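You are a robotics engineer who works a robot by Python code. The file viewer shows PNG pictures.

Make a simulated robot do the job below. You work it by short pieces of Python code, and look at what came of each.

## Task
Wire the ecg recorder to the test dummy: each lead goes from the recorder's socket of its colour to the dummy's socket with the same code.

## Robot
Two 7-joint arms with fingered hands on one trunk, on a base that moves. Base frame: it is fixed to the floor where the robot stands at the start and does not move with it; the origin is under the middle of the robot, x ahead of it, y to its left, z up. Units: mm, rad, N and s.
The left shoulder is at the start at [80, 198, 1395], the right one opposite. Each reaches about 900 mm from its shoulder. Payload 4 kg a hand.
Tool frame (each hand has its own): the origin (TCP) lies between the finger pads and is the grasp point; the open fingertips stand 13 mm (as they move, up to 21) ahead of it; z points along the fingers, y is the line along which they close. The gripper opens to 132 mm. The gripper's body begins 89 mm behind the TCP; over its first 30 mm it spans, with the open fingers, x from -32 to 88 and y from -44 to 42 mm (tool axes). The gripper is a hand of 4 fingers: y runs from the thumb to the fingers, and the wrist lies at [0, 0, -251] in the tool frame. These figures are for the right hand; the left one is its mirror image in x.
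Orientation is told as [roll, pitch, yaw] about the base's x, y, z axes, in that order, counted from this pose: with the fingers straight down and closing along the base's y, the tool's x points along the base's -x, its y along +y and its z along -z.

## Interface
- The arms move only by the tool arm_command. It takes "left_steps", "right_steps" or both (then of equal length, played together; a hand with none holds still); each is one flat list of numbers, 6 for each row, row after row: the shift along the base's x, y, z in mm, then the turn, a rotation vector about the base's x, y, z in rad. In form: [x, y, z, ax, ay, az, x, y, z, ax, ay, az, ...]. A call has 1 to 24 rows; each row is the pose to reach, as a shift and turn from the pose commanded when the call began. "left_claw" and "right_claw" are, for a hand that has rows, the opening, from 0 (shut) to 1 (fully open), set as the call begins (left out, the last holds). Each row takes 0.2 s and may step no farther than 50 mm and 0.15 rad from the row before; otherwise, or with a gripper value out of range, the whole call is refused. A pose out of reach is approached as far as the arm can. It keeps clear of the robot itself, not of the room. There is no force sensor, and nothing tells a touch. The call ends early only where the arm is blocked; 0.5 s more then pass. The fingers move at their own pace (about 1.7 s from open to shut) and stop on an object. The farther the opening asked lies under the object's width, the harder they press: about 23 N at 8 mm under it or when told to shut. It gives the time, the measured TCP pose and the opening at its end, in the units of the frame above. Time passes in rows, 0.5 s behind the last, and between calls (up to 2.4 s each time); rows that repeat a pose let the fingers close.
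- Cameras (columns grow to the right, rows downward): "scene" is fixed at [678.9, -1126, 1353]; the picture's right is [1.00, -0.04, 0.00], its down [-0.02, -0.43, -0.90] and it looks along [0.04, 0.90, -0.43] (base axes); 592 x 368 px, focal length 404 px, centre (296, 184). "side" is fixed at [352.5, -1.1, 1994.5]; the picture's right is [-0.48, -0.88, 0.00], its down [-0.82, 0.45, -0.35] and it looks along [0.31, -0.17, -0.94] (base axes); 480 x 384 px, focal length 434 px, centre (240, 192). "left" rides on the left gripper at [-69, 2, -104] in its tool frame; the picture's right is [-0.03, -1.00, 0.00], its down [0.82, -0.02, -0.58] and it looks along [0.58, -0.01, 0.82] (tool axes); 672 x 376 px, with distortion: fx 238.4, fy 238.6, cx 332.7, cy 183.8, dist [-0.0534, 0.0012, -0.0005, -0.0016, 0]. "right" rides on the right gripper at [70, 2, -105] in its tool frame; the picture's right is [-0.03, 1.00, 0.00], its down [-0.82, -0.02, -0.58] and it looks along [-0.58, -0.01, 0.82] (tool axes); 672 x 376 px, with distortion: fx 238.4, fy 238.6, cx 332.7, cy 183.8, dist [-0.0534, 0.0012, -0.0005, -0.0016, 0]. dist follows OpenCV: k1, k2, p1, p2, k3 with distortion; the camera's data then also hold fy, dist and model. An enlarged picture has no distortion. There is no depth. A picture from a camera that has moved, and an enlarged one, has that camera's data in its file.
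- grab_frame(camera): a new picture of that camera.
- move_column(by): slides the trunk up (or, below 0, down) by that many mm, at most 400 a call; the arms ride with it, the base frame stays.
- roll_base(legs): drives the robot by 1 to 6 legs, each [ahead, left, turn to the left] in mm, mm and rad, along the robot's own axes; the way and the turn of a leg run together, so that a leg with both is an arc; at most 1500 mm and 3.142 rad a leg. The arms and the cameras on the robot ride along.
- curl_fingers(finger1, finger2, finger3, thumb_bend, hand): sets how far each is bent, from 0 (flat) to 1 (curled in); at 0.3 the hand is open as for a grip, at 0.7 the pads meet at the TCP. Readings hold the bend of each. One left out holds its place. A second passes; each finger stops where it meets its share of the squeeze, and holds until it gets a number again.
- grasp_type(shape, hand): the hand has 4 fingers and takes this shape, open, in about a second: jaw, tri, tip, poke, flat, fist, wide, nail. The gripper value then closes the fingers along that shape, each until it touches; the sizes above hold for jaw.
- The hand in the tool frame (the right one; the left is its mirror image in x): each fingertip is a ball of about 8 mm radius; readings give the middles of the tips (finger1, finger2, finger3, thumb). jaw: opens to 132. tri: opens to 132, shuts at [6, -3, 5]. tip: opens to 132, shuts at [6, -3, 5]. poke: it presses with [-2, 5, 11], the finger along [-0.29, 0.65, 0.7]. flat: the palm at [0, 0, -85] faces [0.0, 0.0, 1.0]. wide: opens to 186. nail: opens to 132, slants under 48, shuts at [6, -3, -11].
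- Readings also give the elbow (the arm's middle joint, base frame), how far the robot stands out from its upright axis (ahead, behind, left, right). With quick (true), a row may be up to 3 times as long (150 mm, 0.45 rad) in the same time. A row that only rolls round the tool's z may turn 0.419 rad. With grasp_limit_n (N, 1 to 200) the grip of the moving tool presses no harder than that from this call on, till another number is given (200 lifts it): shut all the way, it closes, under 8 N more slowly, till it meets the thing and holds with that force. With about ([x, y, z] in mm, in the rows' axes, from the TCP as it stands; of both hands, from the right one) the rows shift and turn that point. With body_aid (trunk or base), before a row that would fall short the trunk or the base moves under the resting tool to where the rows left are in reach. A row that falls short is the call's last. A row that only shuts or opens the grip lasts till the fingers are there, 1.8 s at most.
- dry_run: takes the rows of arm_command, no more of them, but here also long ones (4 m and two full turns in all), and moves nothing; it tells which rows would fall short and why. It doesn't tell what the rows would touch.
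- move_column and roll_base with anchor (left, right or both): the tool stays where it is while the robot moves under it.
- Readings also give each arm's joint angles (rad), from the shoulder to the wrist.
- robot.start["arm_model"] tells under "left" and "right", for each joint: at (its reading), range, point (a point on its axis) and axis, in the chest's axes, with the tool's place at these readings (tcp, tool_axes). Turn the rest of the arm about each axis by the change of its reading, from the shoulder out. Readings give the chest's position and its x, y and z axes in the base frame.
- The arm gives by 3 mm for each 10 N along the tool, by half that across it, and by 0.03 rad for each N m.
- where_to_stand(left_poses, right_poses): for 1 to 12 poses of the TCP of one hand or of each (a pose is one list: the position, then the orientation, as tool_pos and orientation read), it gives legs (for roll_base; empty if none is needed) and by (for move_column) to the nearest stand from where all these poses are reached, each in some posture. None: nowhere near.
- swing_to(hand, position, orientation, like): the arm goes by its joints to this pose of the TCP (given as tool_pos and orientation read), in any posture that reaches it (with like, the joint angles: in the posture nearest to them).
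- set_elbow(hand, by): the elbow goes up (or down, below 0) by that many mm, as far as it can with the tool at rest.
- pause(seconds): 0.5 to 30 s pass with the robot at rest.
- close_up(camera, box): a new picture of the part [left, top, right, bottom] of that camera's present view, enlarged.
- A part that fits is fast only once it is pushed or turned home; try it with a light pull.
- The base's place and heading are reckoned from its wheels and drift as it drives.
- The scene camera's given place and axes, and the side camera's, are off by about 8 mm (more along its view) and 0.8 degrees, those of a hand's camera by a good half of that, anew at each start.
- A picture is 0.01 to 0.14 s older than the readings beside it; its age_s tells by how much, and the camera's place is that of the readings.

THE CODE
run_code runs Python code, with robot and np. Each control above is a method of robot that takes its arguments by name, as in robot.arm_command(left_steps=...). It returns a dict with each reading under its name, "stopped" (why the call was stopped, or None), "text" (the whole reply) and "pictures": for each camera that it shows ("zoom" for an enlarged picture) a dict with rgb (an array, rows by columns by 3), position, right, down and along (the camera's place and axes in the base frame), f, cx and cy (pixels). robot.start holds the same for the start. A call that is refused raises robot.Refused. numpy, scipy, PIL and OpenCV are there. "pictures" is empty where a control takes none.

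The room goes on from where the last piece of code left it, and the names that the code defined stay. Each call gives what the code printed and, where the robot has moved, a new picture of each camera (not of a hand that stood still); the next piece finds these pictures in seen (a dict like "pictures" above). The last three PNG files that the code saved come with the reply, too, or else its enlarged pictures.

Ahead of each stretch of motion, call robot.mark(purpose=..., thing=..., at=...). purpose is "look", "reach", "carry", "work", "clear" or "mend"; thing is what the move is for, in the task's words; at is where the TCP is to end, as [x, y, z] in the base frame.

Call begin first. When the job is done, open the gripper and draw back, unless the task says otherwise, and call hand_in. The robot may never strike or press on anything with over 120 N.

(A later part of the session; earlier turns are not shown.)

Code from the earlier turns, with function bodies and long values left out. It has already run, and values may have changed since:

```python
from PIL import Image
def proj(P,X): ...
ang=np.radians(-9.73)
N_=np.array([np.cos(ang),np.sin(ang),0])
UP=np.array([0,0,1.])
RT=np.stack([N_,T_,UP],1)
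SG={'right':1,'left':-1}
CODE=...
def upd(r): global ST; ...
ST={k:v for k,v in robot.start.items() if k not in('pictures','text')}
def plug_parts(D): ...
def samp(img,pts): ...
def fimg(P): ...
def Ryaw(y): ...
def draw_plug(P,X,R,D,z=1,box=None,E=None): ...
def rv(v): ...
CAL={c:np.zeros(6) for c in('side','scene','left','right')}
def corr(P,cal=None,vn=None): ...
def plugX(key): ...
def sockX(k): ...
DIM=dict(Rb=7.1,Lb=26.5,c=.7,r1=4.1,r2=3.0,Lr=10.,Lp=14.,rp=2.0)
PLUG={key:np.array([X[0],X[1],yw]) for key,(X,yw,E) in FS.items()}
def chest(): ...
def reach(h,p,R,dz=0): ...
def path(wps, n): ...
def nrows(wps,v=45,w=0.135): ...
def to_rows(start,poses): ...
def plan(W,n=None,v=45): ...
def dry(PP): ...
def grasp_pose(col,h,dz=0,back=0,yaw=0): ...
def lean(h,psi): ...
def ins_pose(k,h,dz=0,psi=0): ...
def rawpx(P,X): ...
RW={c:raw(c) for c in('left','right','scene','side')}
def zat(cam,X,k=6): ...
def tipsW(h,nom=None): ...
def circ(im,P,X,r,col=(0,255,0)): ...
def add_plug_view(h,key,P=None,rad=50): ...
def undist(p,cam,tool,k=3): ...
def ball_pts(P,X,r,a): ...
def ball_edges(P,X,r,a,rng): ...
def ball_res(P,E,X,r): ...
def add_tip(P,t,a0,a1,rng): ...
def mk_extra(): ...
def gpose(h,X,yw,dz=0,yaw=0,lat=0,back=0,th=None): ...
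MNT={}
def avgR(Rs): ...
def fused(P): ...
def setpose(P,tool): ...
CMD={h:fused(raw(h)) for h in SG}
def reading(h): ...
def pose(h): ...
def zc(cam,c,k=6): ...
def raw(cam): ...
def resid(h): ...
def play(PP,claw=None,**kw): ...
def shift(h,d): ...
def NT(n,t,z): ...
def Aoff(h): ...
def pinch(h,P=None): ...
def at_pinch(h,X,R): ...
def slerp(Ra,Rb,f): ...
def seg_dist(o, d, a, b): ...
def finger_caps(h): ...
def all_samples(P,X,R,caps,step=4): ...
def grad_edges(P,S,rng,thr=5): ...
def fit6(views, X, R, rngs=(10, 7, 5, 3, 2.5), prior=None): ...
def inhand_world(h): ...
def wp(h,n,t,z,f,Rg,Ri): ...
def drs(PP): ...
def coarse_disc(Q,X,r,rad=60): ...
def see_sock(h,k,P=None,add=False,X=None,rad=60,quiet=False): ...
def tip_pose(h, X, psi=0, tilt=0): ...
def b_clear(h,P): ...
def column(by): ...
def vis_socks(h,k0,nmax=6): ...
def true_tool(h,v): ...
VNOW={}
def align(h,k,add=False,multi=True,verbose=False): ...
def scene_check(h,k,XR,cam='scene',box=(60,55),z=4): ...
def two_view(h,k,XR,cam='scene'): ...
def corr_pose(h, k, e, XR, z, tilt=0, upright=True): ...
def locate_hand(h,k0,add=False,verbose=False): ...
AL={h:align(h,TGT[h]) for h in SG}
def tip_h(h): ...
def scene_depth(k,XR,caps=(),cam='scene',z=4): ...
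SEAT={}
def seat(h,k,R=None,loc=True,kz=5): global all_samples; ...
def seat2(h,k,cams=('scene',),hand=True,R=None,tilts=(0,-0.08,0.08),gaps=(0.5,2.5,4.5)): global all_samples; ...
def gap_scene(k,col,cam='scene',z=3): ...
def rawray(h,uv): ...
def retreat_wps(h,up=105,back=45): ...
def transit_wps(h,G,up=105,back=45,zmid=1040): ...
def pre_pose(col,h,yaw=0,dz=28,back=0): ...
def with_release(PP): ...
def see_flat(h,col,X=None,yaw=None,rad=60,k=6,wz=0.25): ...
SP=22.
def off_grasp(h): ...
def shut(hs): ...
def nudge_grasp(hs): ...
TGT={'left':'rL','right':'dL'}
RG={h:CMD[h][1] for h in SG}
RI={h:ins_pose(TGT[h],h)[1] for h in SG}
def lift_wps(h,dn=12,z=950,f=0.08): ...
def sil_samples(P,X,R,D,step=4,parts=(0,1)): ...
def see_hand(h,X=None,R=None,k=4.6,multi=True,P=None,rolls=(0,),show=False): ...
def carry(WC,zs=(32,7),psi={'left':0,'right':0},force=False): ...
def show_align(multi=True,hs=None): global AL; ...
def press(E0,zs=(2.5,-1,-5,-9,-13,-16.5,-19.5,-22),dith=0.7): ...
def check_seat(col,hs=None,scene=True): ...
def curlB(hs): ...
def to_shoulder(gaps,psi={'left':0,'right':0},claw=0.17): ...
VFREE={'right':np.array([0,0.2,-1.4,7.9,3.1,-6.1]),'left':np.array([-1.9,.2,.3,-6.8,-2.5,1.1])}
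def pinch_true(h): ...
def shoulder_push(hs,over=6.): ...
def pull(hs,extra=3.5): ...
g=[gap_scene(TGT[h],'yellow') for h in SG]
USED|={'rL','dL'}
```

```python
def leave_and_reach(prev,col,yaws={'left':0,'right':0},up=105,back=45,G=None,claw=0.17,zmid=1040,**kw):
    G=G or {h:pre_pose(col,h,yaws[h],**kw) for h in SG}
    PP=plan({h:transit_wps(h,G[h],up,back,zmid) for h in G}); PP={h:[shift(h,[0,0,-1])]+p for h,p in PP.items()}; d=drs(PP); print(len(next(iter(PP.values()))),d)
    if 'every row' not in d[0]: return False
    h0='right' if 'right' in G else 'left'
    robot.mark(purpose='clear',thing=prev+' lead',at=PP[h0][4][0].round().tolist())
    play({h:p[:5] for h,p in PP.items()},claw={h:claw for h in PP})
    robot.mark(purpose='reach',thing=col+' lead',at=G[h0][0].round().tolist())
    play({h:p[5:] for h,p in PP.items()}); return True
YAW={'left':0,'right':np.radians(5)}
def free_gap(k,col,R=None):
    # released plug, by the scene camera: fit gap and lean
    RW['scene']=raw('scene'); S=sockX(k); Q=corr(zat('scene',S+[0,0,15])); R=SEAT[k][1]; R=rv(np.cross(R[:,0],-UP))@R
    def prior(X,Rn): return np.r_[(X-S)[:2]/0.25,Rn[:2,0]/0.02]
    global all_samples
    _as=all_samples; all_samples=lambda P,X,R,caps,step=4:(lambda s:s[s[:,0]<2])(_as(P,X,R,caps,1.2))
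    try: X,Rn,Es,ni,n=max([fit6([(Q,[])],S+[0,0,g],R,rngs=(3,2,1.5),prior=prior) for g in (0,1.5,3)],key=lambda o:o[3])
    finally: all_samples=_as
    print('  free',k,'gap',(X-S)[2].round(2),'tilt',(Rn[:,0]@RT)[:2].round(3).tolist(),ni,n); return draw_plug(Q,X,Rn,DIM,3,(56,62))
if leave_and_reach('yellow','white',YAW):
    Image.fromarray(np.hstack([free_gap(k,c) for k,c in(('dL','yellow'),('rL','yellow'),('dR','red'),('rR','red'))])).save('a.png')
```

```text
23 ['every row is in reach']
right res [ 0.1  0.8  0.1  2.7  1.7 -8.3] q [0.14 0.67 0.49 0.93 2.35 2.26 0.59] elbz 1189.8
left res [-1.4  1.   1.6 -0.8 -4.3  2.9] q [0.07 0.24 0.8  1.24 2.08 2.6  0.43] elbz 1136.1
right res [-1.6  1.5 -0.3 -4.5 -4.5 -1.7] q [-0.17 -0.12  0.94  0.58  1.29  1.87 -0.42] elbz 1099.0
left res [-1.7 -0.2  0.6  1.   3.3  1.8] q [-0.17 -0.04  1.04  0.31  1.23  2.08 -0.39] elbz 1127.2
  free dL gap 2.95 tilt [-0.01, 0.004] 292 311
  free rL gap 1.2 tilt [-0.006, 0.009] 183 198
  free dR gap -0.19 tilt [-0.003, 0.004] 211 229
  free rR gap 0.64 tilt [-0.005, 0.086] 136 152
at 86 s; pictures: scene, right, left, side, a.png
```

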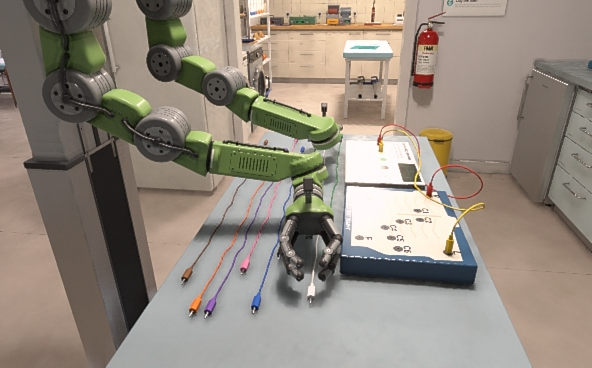

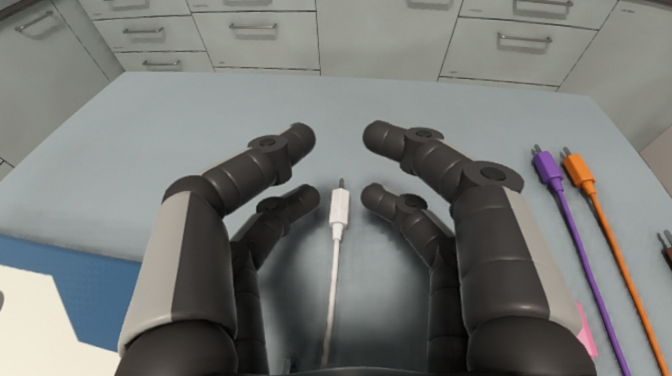

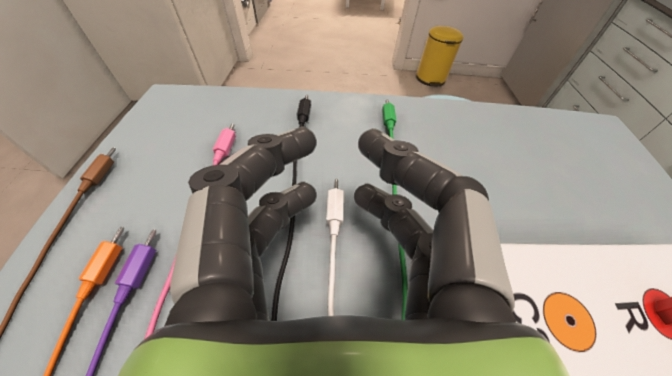

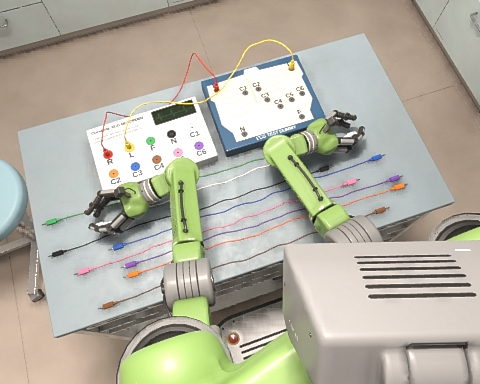

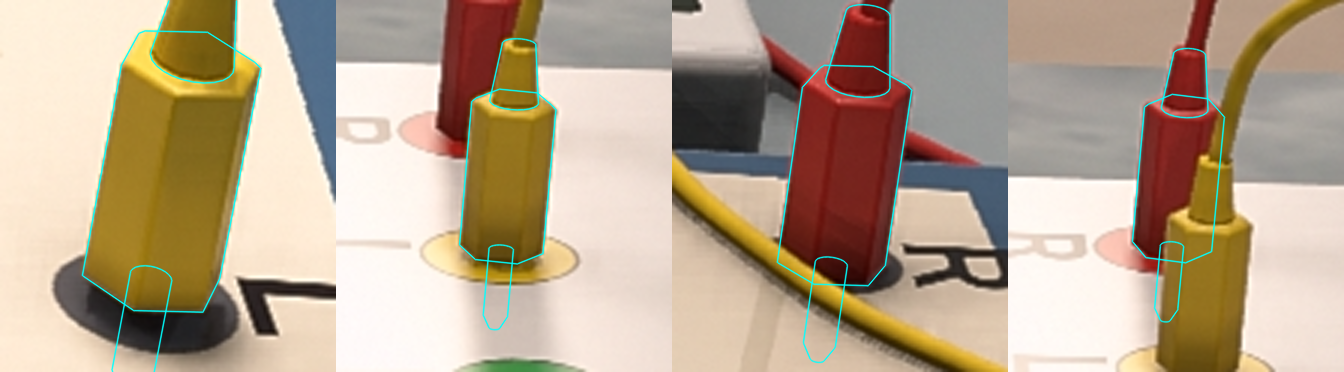

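```python
def flat_grad(Q,X,yaw,caps,rad=3.):
    img=fimg(Q); best_=[]; PPt=plug_parts(DIM)
    for dy in (-0.06,0,0.06):
        R=Ryaw(yaw+dy); S=all_samples(Q,X,R,caps,5); S=S[S[:,0]<2]; c0=proj(Q,X+R@[-13,0,0])
        for a in np.arange(-rad,rad+.01,0.3):
            for b in np.arange(-rad,rad+.01,0.3):
                d=proj(Q,X+R@[-13+a,b,0])-c0; p=(S[:,4:6]+d)[None]
                best_.append((np.sqrt(np.minimum(np.linalg.norm(samp(img,p+2*S[:,6:8])-samp(img,p-2*S[:,6:8]),axis=-1),80)).mean(),a,b,dy))
    best_.sort(reverse=True); out=[]; tried=[]
    for sc,a,b,dy in best_:
        if any(abs(a-t[0])+abs(b-t[1])<1.2 for t in tried): continue
        tried.append((a,b)); R=Ryaw(yaw+dy); z0=X[2]
        out.append(fit6([(Q,caps)],X+R@[a,b,0],R,rngs=(5,3,2.5),prior=lambda Xn,Rn:np.array([(Xn[2]-z0)/0.15,Rn[2,0]/0.002,Rn[2,1]/0.01])))
        if len(tried)>=4: break
    Xn,Rn,Es,ni,n=max(out,key=lambda o:o[3]); return Xn,np.arctan2(Rn[1,0],Rn[0,0]),Es[0][0],ni,n
_see_flat=see_flat
def see_flat(h,col,X=None,yaw=None,rad=3.5,**kw):
    if col not in('white','black'): return _see_flat(h,col,X,yaw,**kw)
    RW[h]=raw(h); rs=resid(h)
    if X is None: X,_=plugX((col,h)); yaw=PLUG[col,h][2]
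    X=np.array([X[0],X[1],886.4-0.6*rs[2]]); Q=corr(zat(h,X+Ryaw(yaw)@[-14,0,0],5.5)); X2,yw,E,ni,n=flat_grad(Q,X,yaw,finger_caps(h),rad)
    m=((tipsW(h)[[1,2]]-X2)@Ryaw(yw)).mean(0); print(h,col,'d',((X2-X)@RT).round(1),'yaw',round(np.degrees(yw-ang)+90*SG[h],1),ni,n,'pinch in plug',m.round(1))
    im=draw_plug(Q,X2,Ryaw(yw),DIM,1,None,E)
    for t in tipsW(h): circ(im,Q,t,8)
    return X2,yw,im[:,150:522]
SEE={h:see_flat(h,'white') for h in SG}; Image.fromarray(np.hstack([SEE[h][2] for h in SG])).save('a.png')
```

```text
right white d [ 0.6 -0.3  0.8] yaw 2.1 167 206 pinch in plug [-22.   -1.2  28.7]
left white d [ 1.4  0.4 -0. ] yaw -0.1 148 189 pinch in plug [-22.3   0.7  29.9]
at 86 s; pictures: a.png
```

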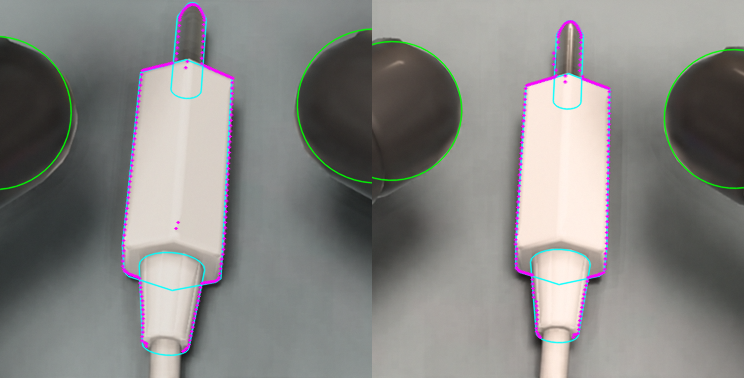

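```python
def descend(col,YAW,LAT={'left':0,'right':0},dz=-0.3,claw=0.135,hs=None,n=4):
    hs=hs or list(SG)
    G={h:gpose(h,*SEE[h][:2],dz=dz,yaw=YAW[h],lat=LAT[h],back=-0.5) for h in hs}
    play(plan({h:[G[h]] for h in hs},n=n),claw={h:claw for h in hs})
    for h in hs: SEE[h]=see_flat(h,col,*SEE[h][:2])
def close4(hs,col,b=0.74):
    ims=[]
    for h in hs:
        r=upd(robot.curl_fingers(finger1=b,finger2=0.8,finger3=0.8,thumb_bend=b,hand=h)); print(h,ST[h+'_fingertips'])
    for h in hs: ims.append(see_hand(h,SEE[h][0],Ryaw(SEE[h][1]))[0][:,150:522])
    Image.fromarray(np.hstack(ims)).save('a.png')
YAW={'left':0,'right':np.radians(9)}
descend('white',YAW,{'left':0,'right':-1.0})
print({h:off_grasp(h) for h in SG})
if all((abs(off_grasp(h))<[1.6,2.2,1.5]).all() for h in SG): close4(SG,'white')
else: Image.fromarray(np.hstack([SEE[h][2] for h in SG])).save('a.png')
```

```text
right res [ 0.2 -0.3 -0.2 -4.2 -2.5 -7.6] q [-0.16 -0.11  0.87  0.57  1.32  1.77 -0.33] elbz 1092.0
left res [-0.8 -0.2 -0.1  0.1  0.2 -1.2] q [-0.17 -0.01  0.94  0.32  1.26  2.   -0.3 ] elbz 1114.1
right white d [-2.8 -1.2  0.5] yaw 2.1 137 197 pinch in plug [-22.5   2.2   1.7]
left white d [ 0.1 -1.2  0.2] yaw 0.5 177 207 pinch in plug [-19.7   0.1   0.3]
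{'right': array([-0.49,  2.16, -0.14]), 'left': array([ 2.26,  0.06, -1.54])}
at 88 s; pictures: scene, right, left, side, a.png
```

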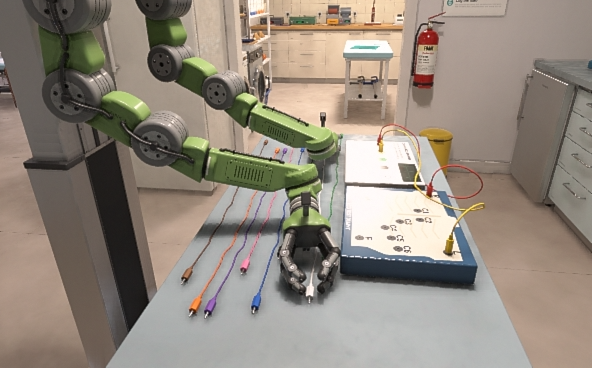

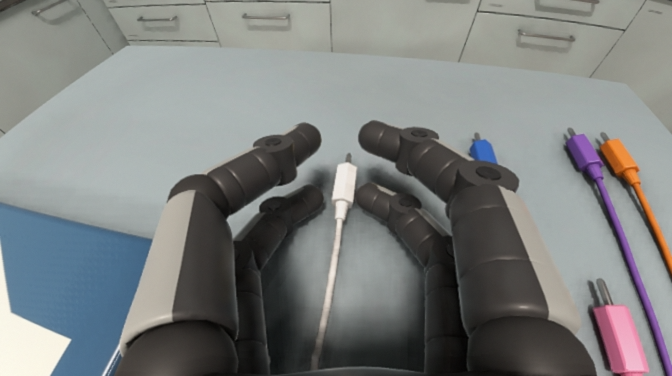

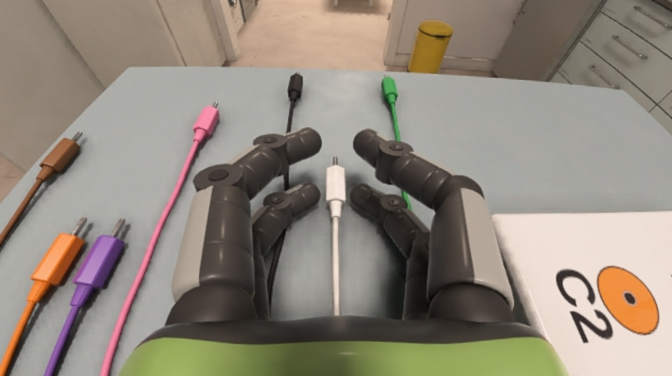

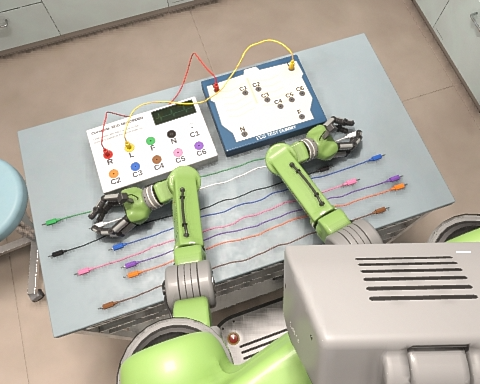

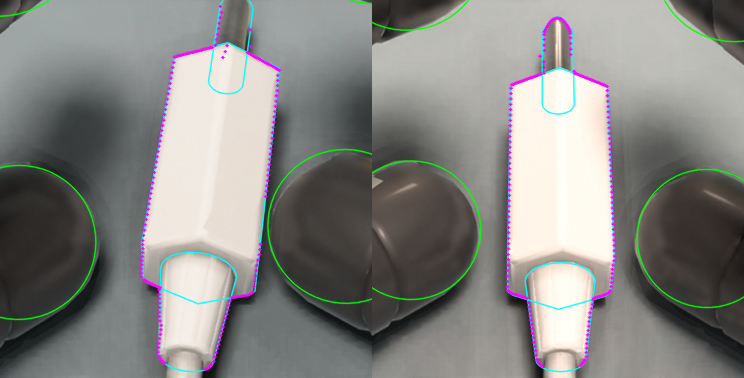

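```python
def off_grasp(h):
    # pinch relative to plug, taking the fingertips as resting on the table
    X,yw=SEE[h][:2]; c=pinch(h); o=CMD[h][0]+CMD[h][1]@(MNT[h][0]+MNT[h][1]@CAL[h][:3]); M=X+Ryaw(yw)@[-SP,0,0]
    zt=np.clip(M[2],c[2]-3.2,c[2]-1.7); M2=o+(M-o)*(zt-o[2])/(M[2]-o[2])
    return (c-M2)@Ryaw(yw)-[0,0,1.9]
print({h:off_grasp(h) for h in SG})
o=off_grasp('right'); play({'right':[shift('right',-Ryaw(SEE['right'][1])@[o[0]-0.3,o[1],0])]})
close4(SG,'white')
```

```text
{'right': array([-0.77,  1.82, -0.2 ]), 'left': array([ 0.89,  0.31, -0.2 ])}
right res [-0.1  1.7  0.6 -2.2 -4.  -6.1] q [-0.16 -0.12  0.88  0.58  1.32  1.77 -0.33] elbz 1089.9
right [[18.1, 7.8, 3.4], [-17.9, 12.3, 4.1], [-17.8, -11.7, 3.1], [17.6, -4.0, 4.0]]
left [[-18.0, 8.2, 3.4], [17.8, 15.8, 5.9], [17.9, -7.8, 1.9], [-18.3, -4.0, 2.8]]
right inl 139/161 along -21.9 ecc 2.2 theta 73.0 side 4.3 roll 2 tip [-9.43  2.87 38.48]
left inl 72/108 along -19.8 ecc 2.1 theta 68.3 side 0.7 roll -7 tip [ 7.33  0.88 36.19]
at 91 s; pictures: scene, right, left, side, a.png
```

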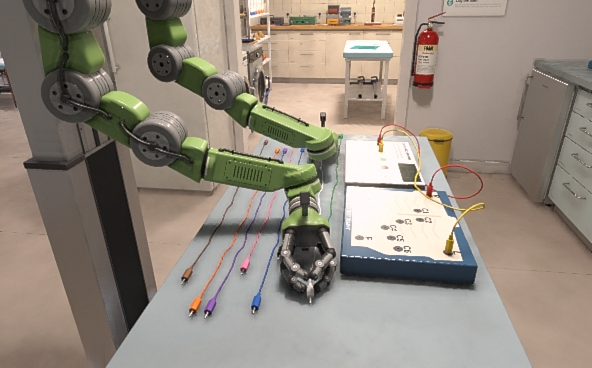

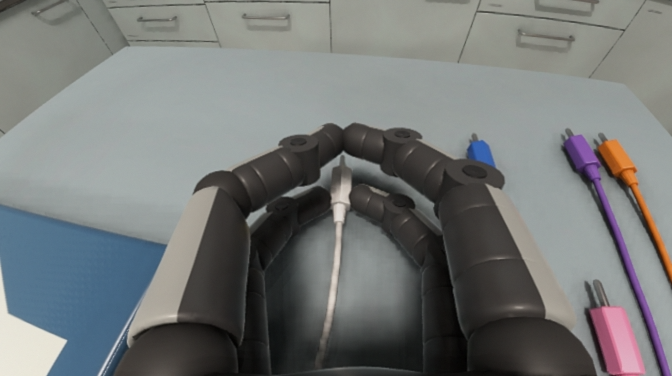

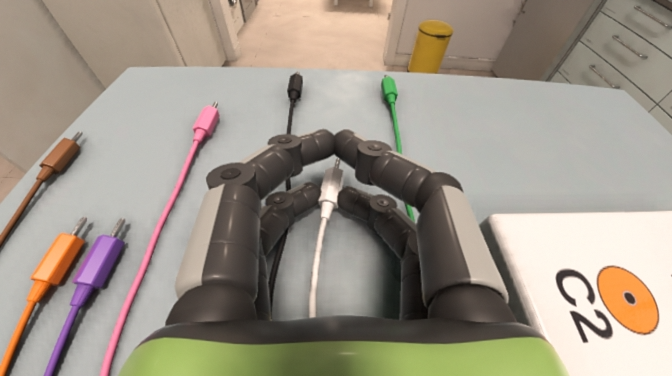

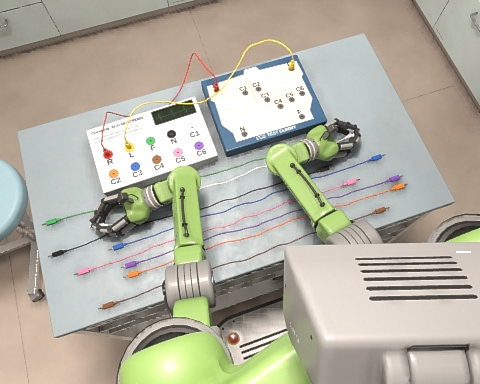

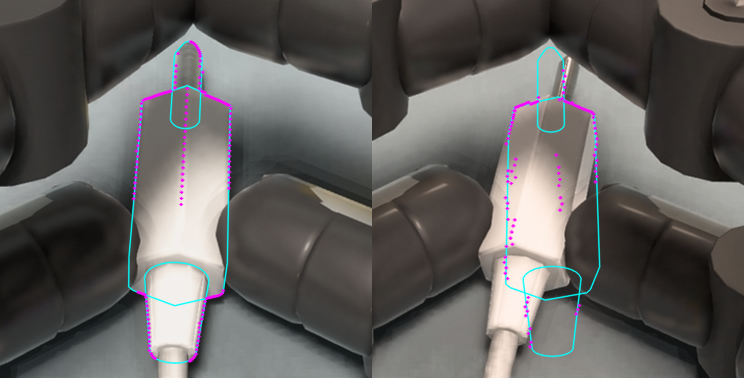

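```python
def first_fit(h,yaws=(0,0.1,-0.1,0.2,-0.2)):
    X,R=SEE[h][0],Ryaw(SEE[h][1]); c=tipsW(h)[[1,2]].mean(0); RW[h]=raw(h); P=zat(h,c+R@[9,0,-2],4.6); Q=corr(P); caps=finger_caps(h); out=[]
    for yw in yaws:
        for al in (20,22.5):
            for ro in (0,0.2,-0.2):
                Rs=R@rv([0,0,yw]); out.append(fit6([(Q,caps)],c+Rs@[al,0,-2],Rs@rv([ro,0,0]),rngs=(10,6,3),prior=lambda Xn,Rn:np.array([(Rn.T@(c-Xn))[1],np.linalg.norm((Rn.T@(c-Xn))[1:])-2])))
    o=max(out,key=lambda o:o[3]-0.3*(o[4]-o[3])); return see_hand(h,o[0],o[1],P=P)[0][:,150:522]
ims=[first_fit(h) for h in SG]; Image.fromarray(np.hstack(ims)).save('b.png')
def set_lead(col,psi):
    global TGT,RG,RI,PSI,COL
    COL=col; PSI=psi; TGT={'left':'r'+CODE[col],'right':'d'+CODE[col]}; RG={h:CMD[h][1] for h in SG}; RI={h:tip_pose(h,sockX(TGT[h]),psi[h])[1] for h in SG}
def carry(WC,zs=(32,7),go=True,lift=True,dn=0):
    W={h:(lift_wps(h,dn=dn) if lift else [])+[wp(h,*w,RG[h],RI[h]) for w in WC[h]] for h in WC}
    PP=plan(W); W2={h:[W[h][-1]]+[tip_pose(h,sockX(TGT[h])+[0,0,z],PSI[h]) for z in zs] for h in WC}; n2=max(nrows(w,30) for w in W2.values())
    PP={h:PP[h]+path(W2[h],n2) for h in WC}; d=drs(PP)
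    sep=[np.linalg.norm(pinch('left',a)-pinch('right',b)) for a,b in zip(PP['left'],PP['right'])]; print(len(sep),d,'max sep',round(max(sep)),'start',round(sep[0]))
    if 'every row' in d[0] and go:
        robot.mark(purpose='carry',thing=COL+' lead',at=PP['right'][-1][0].round().tolist()); play(PP); return True
    return False
set_lead('white',{'left':0.1,'right':0.0})
WC={'left':[(860,250,1075,.55),(1010,170,1110,1),(1000,20,1075,1)],'right':[(870,-410,1075,.55),(1050,-330,1110,1),(1045,-210,1075,1)]}
ok=carry(WC,go=False,dn=-5)
```

```text
right inl 134/160 along -22.1 ecc 2.4 theta 72.9 side 4.3 roll 2 tip [-9.57  2.86 38.76]
left inl 125/151 along -20.6 ecc 1.4 theta 71.9 side -10.3 roll 10 tip [ 8.62 -2.53 36.66]
28 ['every row is in reach'] max sep 723 start 723
at 91 s; pictures: scene, side, b.png
```

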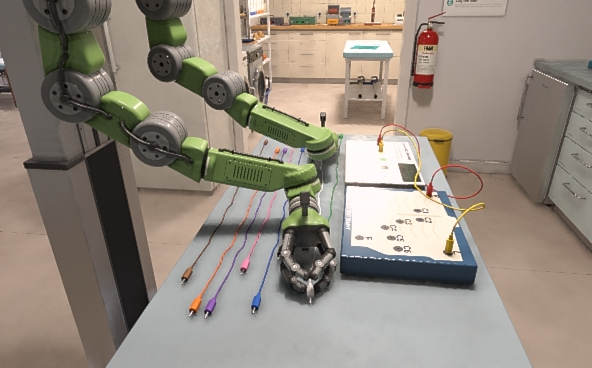

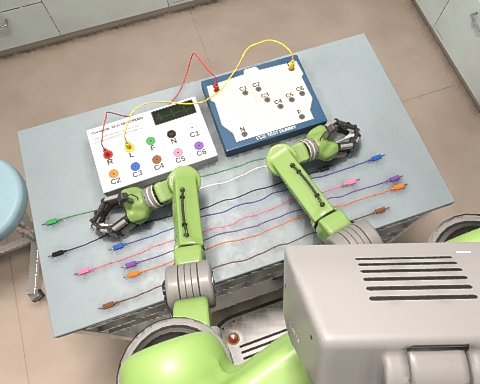

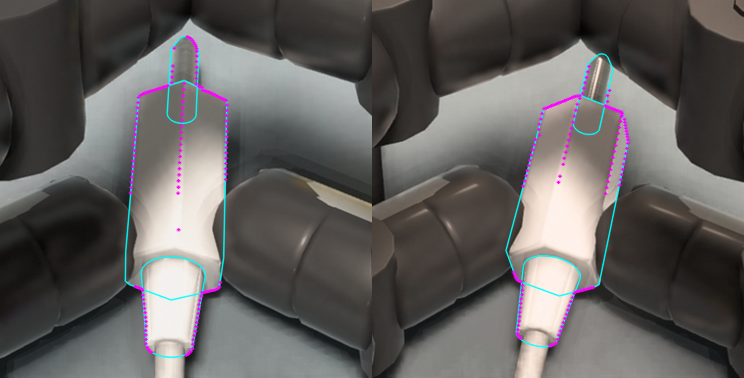

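```python
if carry(WC,dn=-5): show_align()
```

```text
28 ['every row is in reach'] max sep 723 start 723
left res [-1.4  1.7 -0.5 -5.3 -1.8  0.5] q [-0.16  0.43  0.42  1.11  2.65  2.01  0.98] elbz 1114.6
right res [ 0.2  0.7 -1.   5.2  0.8 -7.4] q [-0.16  0.74  0.2   0.92  2.4   1.92  1.11] elbz 1152.0
right dC3 dC4 dC5 dC6 vn [ 0.5  0.8 -1.3  4.7  1.7 -7.6] read [ 0.2  0.7 -1. ]
right inl 139/166 along -21.8 ecc 3.0 theta 71.0 side 1.7 roll 3 tip [-9.06  1.29 38.38]
   TIP-SOCK (n,t,z) [-0.37 -0.65  6.02] axis [-0.037, -0.039]
   B clear [3.  3.4]
left rC6 rN rC5 rF rC4 vn [-1.7  0.5 -0.3 -5.4 -3.4  0.9] read [-1.4  1.7 -0.5]
left inl 130/154 along -20.7 ecc 1.8 theta 71.1 side -10.4 roll 10 tip [ 8.51 -2.16 36.77]
   TIP-SOCK (n,t,z) [-1.72 -0.26  6.75] axis [-0.009, -0.0]
   B clear [2.8 1. ]
at 99 s; pictures: scene, right, left, side, a.png
```

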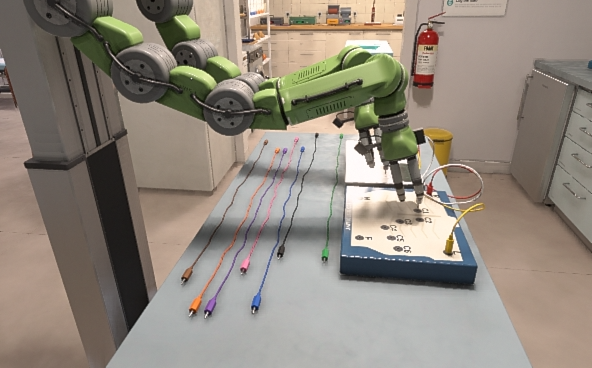

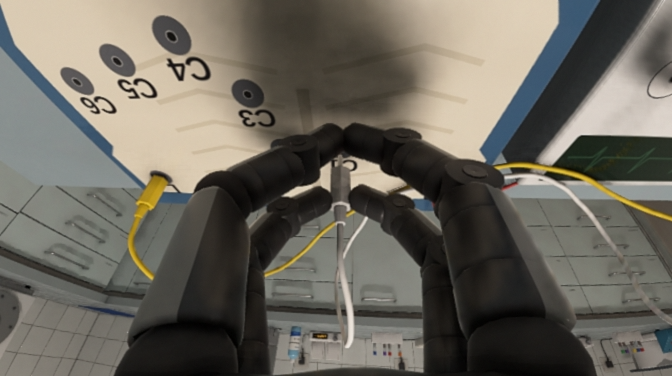

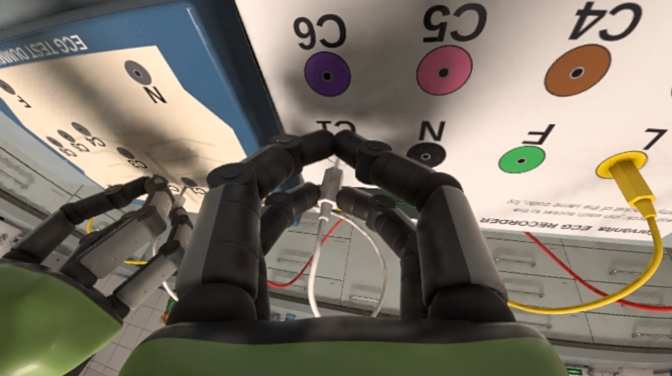

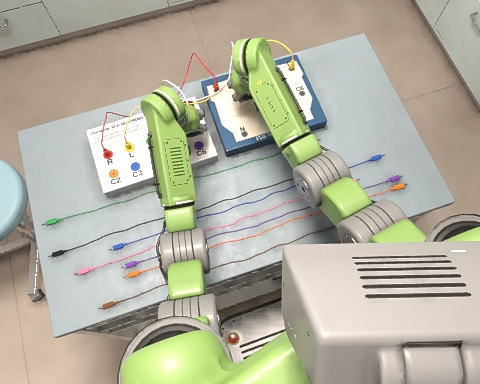

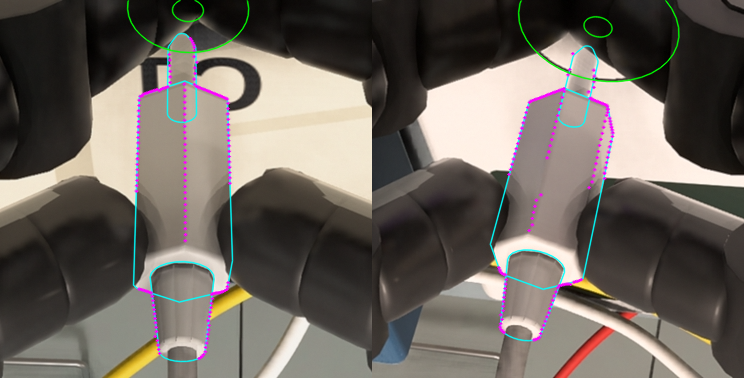

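```python
def insert(E0,hs=None):
    hs=hs or list(E0); PP={}
    for h in hs:
        VFREE[h]=VNOW[h].copy(); d=np.clip(14+b_clear(h,true_tool(h,VNOW[h])).min()-4.0,9,13)+1
        PP[h]=[corr_pose(h,TGT[h],*E0[h][:2],z) for z in (4,2,-1.5,-d*0.5,-d*0.8,-d)]
    robot.mark(purpose='work',thing=COL+' lead into sockets '+CODE[COL],at=PP[hs[0]][-1][0].round().tolist())
    play(PP); return check_seat(COL,hs,scene=False)
GP=insert(AL)
```

```text
right res [ 0.5  0.5  4.1  4.9 -8.3 -7.1] q [-0.15  0.68  0.19  0.98  2.48  1.83  1.15] elbz 1139.0
left res [-1.3  0.6  3.6 -6.5 -4.6 -0.4] q [-0.16  0.43  0.39  1.11  2.68  1.94  1.01] elbz 1109.7
right dC1 dC3 dC4 dC5 dC6 vn [-0.3  0.6  3.9  4.8 -5.9 -7.3] read [0.5 0.5 4.1]
   SEAT dC1 gap 6.44 tilt [0.015, 0.008] inl 138 147 [(-0.1, 75), (2.8, 101), (3.7, 110), (6.4, 138), (6.5, 138)] pinch (n,t,z) [-3.8 -0.2 27.4]
   tips [ 7.  19.1 19.8  6.9]
left rC6 rC5 rF rC4 vn [-2.   0.9  3.2 -6.5 -6.2  0.8] read [-1.3  0.6  3.6]
   SEAT rC1 gap 6.6 tilt [-0.003, 0.015] inl 125 155 [(0.5, 79), (3.4, 98), (3.4, 96), (5.5, 109), (6.6, 125)] pinch (n,t,z) [-2.6 -0.2 26.9]
   tips [ 7.9 19.3 18.5  6.2]
at 100 s; pictures: scene, right, left, side, a.png
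```

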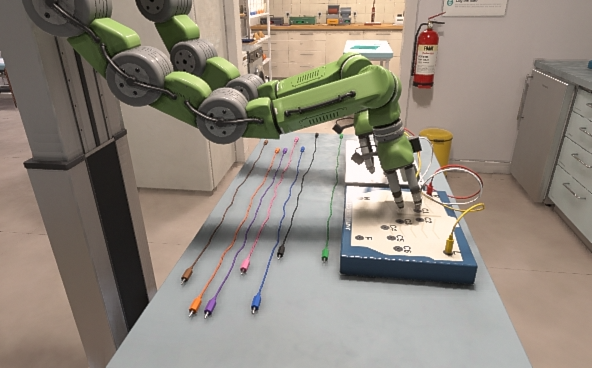

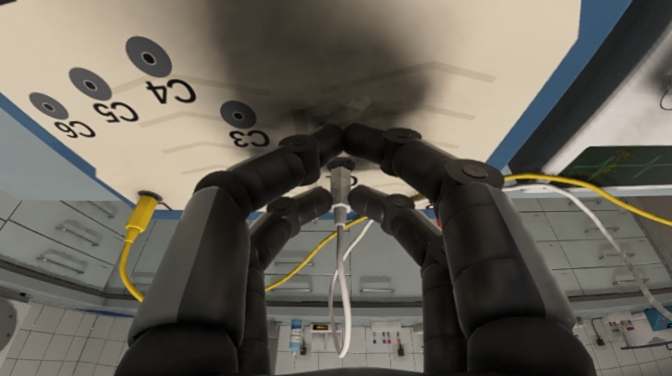

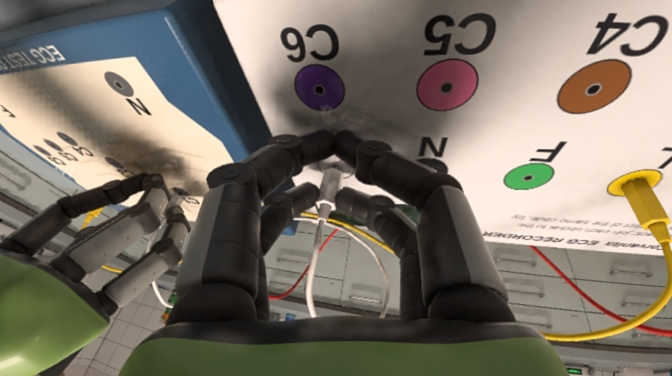

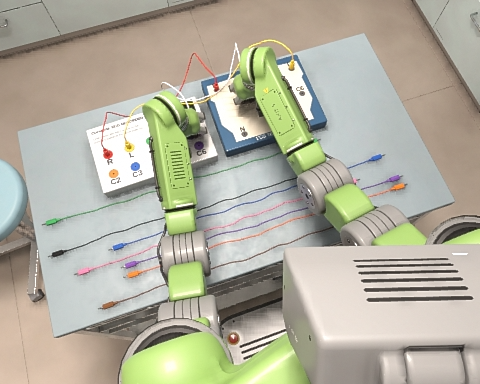

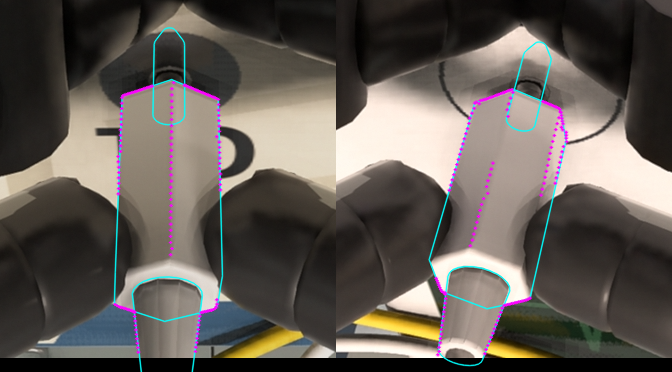

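```python
play({'right':[shift('right',[0,0,-z]+N_*d) for z,d in ((2.5,.5),(5,-.5),(6.5,0))],'left':[shift('left',[0,0,-z]+N_*d) for z,d in ((2.5,.5),(5,-.5),(7,0))]})
GP=check_seat(COL,scene=False)
```

```text
right res [  1.    0.8   8.1   4.2 -16.7  -6.1] q [-0.15  0.68  0.18  0.98  2.49  1.81  1.16] elbz 1135.2
left res [ -1.3   0.7   8.  -11.2 -13.   -0.3] q [-0.16  0.43  0.38  1.11  2.7   1.91  1.02] elbz 1109.1
right dC1 dC3 dC4 dC5 dC6 vn [ -0.2   0.9   7.8   3.7 -14.4  -7.2] read [1.  0.8 8.1]
   SEAT dC1 gap 4.93 tilt [0.011, -0.003] inl 137 149 [(2.8, 112), (2.9, 125), (4.9, 136), (4.9, 137), (5.0, 136)] pinch (n,t,z) [-3.5  0.2 25.6]
   tips [ 4.3 16.7 18.5  4.3]
left rC1 rC6 rC5 rF rC4 vn [ -1.7   0.7   7.3 -10.8 -14.5   0.4] read [-1.3  0.7  8. ]
   SEAT rC1 gap 6.71 tilt [-0.016, 0.009] inl 108 151 [(0.1, 83), (1.9, 84), (3.4, 90), (4.8, 107), (6.7, 108)] pinch (n,t,z) [-2.5 -0.6 25.1]
   tips [ 4.9 17.2 16.9  3.1]
at 101 s; pictures: scene, side, a.png
```

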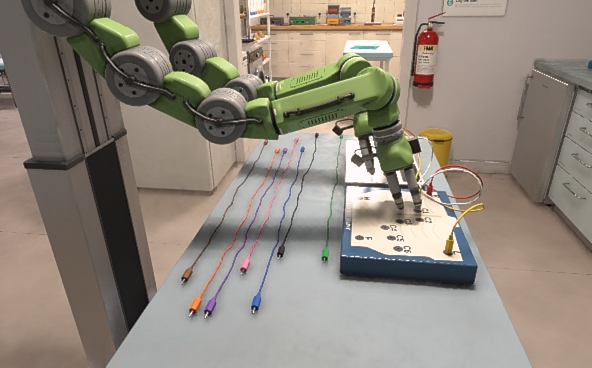

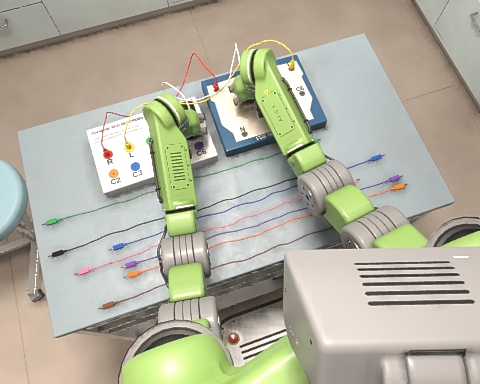

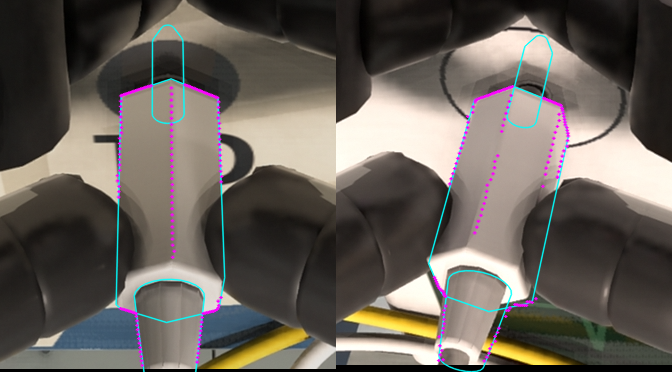

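```python
def to_shoulder(gaps,claw=0.17):
    PP={}
    for h in gaps:
        p,R=ins_pose(TGT[h],h,gaps[h]+34.0-SP,PSI[h]); v=VFREE[h]; tg=(p-v[:3],R); un=max(VNOW[h][2]-v[2],0)
        PP[h]=[shift(h,[0,0,un*0.6]),shift(h,[0,0,un]),shift(h,[0,0,un+0.3])]+path([shift(h,[0,0,un]),tg],2)
    play(PP,claw={h:claw for h in gaps}); g=check_seat(COL,list(gaps),scene=False)
    for h in gaps: VFREE[h]=VNOW[h].copy()
    return g
GP=to_shoulder({'right':4.9,'left':5})
```

```text
right res [ 0.2  0.2  0.8 -0.7  0.6 -7.6] q [-0.13  0.7   0.21  0.96  2.49  1.9   1.09] elbz 1149.6
left res [ 0.1  0.2 -0.1  0.1 -0.1  3.4] q [-0.26  0.46  0.43  1.07  2.41  2.02  1.06] elbz 1120.2
right dC1 dC3 dC4 dC5 dC6 vn [-0.4 -0.1 -0.  -0.3  1.4 -9.3] read [0.2 0.2 0.8]
   SEAT dC1 gap 5.2 tilt [-0.007, 0.0] inl 192 216 [(1.0, 102), (1.9, 129), (5.2, 191), (5.2, 191), (5.2, 192)] pinch (n,t,z) [-0.5 -1.3 39.7]
   tips [21.3 32.6 30.8 20.7]
left rC1 rC6 rC5 rF rC4 dN vn [-1.2 -0.7  0.5  0.3 -1.5  4.3] read [ 0.1  0.2 -0.1]
   SEAT rC1 gap 5.58 tilt [-0.002, 0.016] inl 170 188 [(0.4, 114), (1.0, 122), (2.5, 123), (5.6, 169), (5.6, 170)] pinch (n,t,z) [ 0.3 -1.2 39.1]
   tips [20.9 31.2 31.1 21.1]
at 103 s; pictures: scene, right, left, side, a.png
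```

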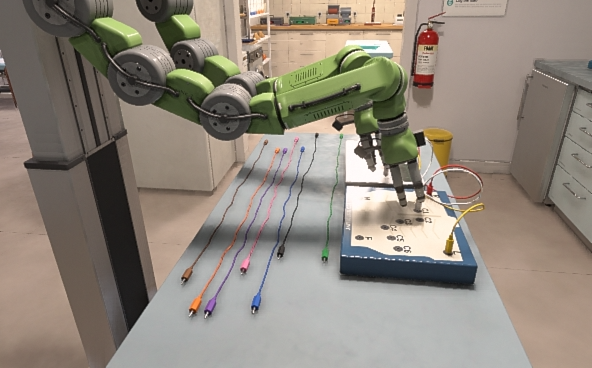

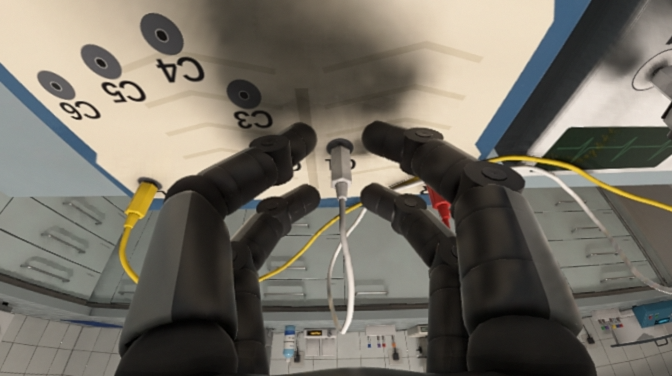

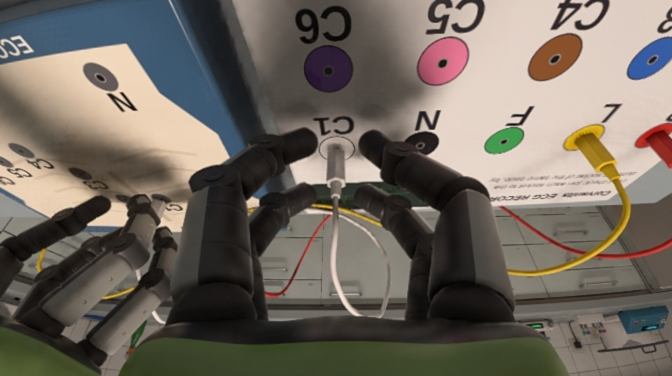

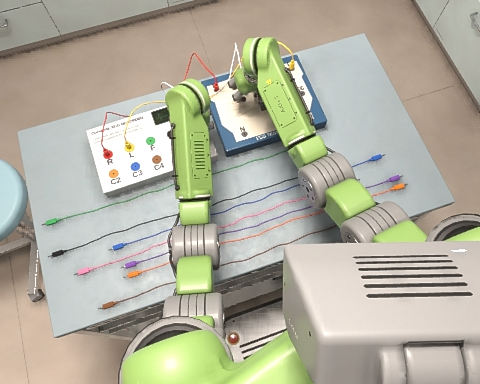

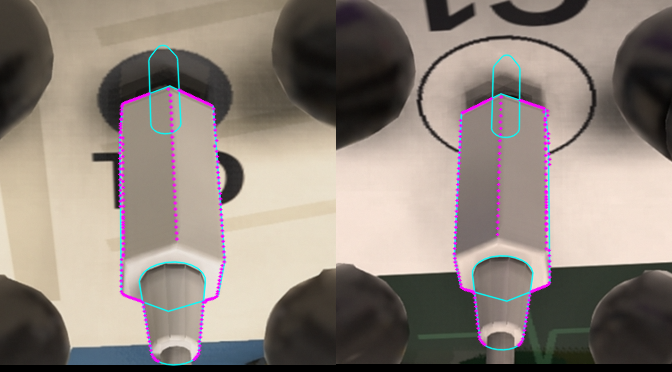

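```python
def shoulder_push(hs,over=11.):
    PP={}
    for h in hs:
        k=TGT[h]; c=pinch_true(h)-sockX(k); Rp=SEAT[k][1]; u=CMD[h][1][:,1]*[1,1,0]; u/=np.linalg.norm(u); w=CMD[h][1][:,0]*SG[h]*[1,1,0]; w/=np.linalg.norm(w)
        cen=-u*(c@u); st=w*(Rp[:,0]@w)*33; dz=c[2]-33.1+over
        PP[h]=[shift(h,cen),shift(h,cen-[0,0,0.5]),shift(h,cen+st*0.5-[0,0,dz*0.3]),shift(h,cen+st-[0,0,dz*0.6]),shift(h,cen+st+0.8*w-[0,0,dz*0.85]),shift(h,cen+st+0.4*w-[0,0,dz])]
    play(PP,claw={h:0 for h in hs}); out={}
    for h in hs:
        VNOW[h]=locate_hand(h,TGT[h]); c=pinch_true(h)-sockX(TGT[h]); out[h]=c[2]; print('   pinch',(c@RT).round(1),'load mm',(VNOW[h][2]-VFREE[h][2]).round(1),'tipz',[t[2] for t in ST[h+'_fingertips'][1:3]])
    return out
def scene_gaps(hs,col=None):
    Image.fromarray(np.hstack([gap_scene(TGT[h],col or COL)[1] for h in hs])).save('a.png')
shoulder_push(SG); scene_gaps(SG)
```

```text
right res [  0.6   0.7   7.7  -2.8 -12.9  -8.8] q [-0.13  0.7   0.19  0.96  2.52  1.84  1.12] elbz 1141.2
left res [-0.2  0.1  4.7 -4.8 -7.9  3.2] q [-0.26  0.46  0.4   1.07  2.44  1.96  1.09] elbz 1116.3
right dC3 dC4 dC5 dC6 vn [  0.2   0.1   7.2  -4.2 -11.1  -9.1] read [0.6 0.7 7.7]
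   pinch [-0.8  0.3 29.6] load mm 7.2 tipz [3.8, 3.7]
left rC6 rC5 rF rC4 vn [-1.2 -0.2  4.7 -3.  -9.1  3.9] read [-0.2  0.1  4.7]
   pinch [ 0.1  0.5 26.5] load mm 4.2 tipz [4.7, 5.5]
   gap by scene dC1 0.3 0.49
   gap by scene rC1 5.5 0.08
at 105 s; pictures: scene, right, left, side, a.png
```

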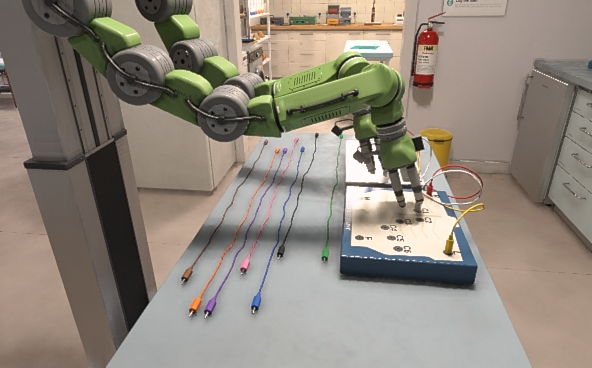

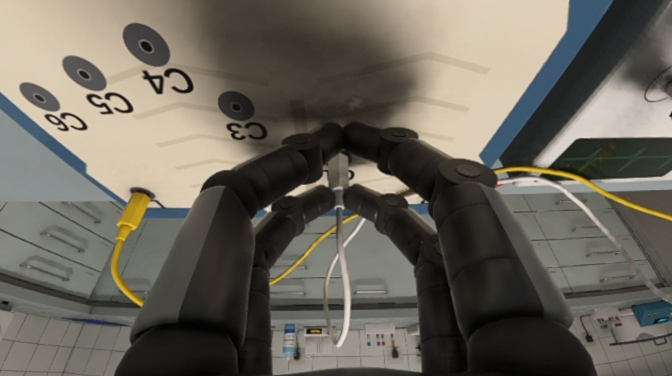

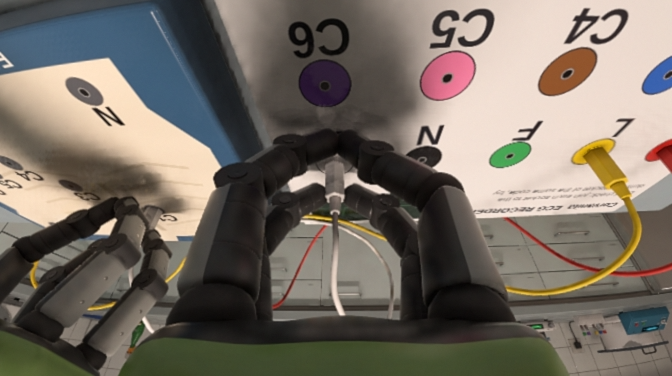

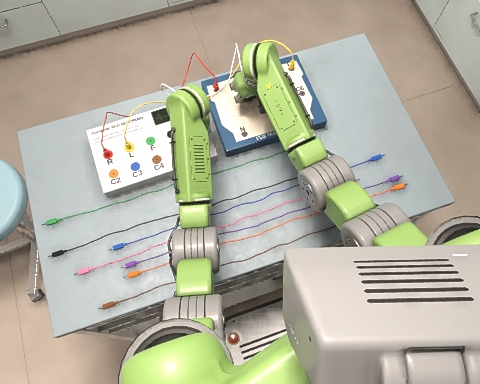

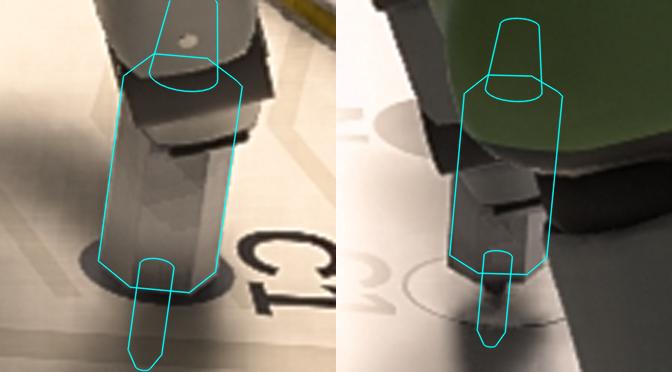

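```python
GP=check_seat(COL,scene=False); print(ST['left_fingertips'],ST['right_fingertips'])
```

```text
right dC3 dC4 dC5 dC6 vn [  0.2   0.1   7.2  -3.9 -11.   -9. ] read [0.6 0.7 7.7]
   SEAT dC1 gap 1.07 tilt [0.036, 0.005] inl 109 120 [(0.6, 107), (1.1, 109), (2.2, 95), (4.6, 84), (5.0, 82)] pinch (n,t,z) [-1.1 -0.3 30.9]
   tips [10.4 22.9 22.8 10.1]
left rC6 rC5 rF rC4 vn [-1.2 -0.2  4.7 -2.8 -9.1  4. ] read [-0.2  0.1  4.7]
   SEAT rC1 gap 4.41 tilt [0.036, -0.012] inl 117 139 [(1.5, 82), (4.4, 116), (4.4, 117), (4.4, 117), (4.0, 106)] pinch (n,t,z) [ 0.2  0.5 26.4]
   tips [ 8.4 18.8 17.9  8.4]
[[-18.1, 5.0, 3.5], [18.2, 12.0, 4.7], [17.8, -12.0, 5.5], [-17.5, -6.3, 3.7]] [[18.3, 7.4, 4.6], [-18.6, 9.0, 3.8], [-17.8, -10.2, 3.7], [17.8, -4.4, 5.1]]
at 105 s; pictures: a.png
```

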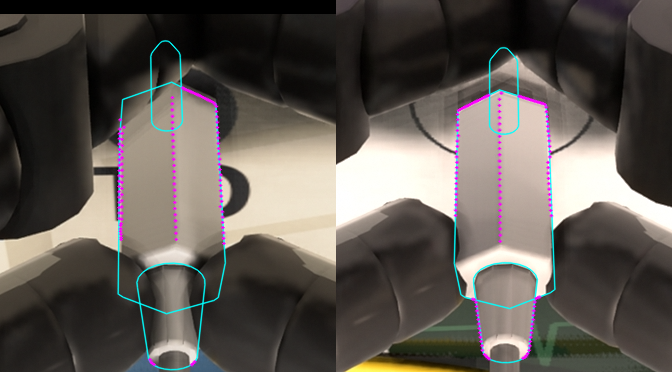

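```python
play({'left':[shift('left',[0,0,-z]+N_*d) for z,d in ((3,.5),(6,1),(8.5,1.2),(10.5,.6))],'right':[shift('right',[0,0,-z]+N_*d) for z,d in ((.5,.3),(1,.6),(1.5,.9),(2,.9))]})
GP=check_seat(COL,scene=True)
```

```text
left res [  0.3  -0.4   9.9  -7.4 -18.2   4.7] q [-0.26  0.46  0.38  1.06  2.46  1.92  1.11] elbz 1115.9
right res [ -0.2   0.6   9.1  -3.5 -14.9  -8.6] q [-0.13  0.71  0.18  0.95  2.52  1.83  1.12] elbz 1142.6
right dC3 dC4 dC5 dC6 vn [ -0.6   0.3   8.9  -4.2 -14.1  -9.4] read [-0.2  0.6  9.1]
   SEAT dC1 gap 0.96 tilt [0.039, 0.002] inl 108 120 [(0.4, 106), (1.0, 108), (2.9, 96), (4.5, 82), (4.9, 77)] pinch (n,t,z) [-1.  -0.2 30.6]
   tips [10.  22.7 22.5  9.7]
   gap by scene dC1 3.9 0.62
left rC6 rC5 rF rC4 vn [ -0.5  -0.6  10.   -5.9 -18.9   4.2] read [ 0.3 -0.4  9.9]
   SEAT rC1 gap 1.57 tilt [0.063, -0.005] inl 132 147 [(1.5, 131), (1.6, 132), (1.8, 93), (3.4, 54), (5.9, 43)] pinch (n,t,z) [ 1.1  0.5 22.2]
   tips [ 2.1 14.  14.5  2.9]
   gap by scene rC1 4.7 0.14
at 106 s; pictures: scene, left, side, a.png
```

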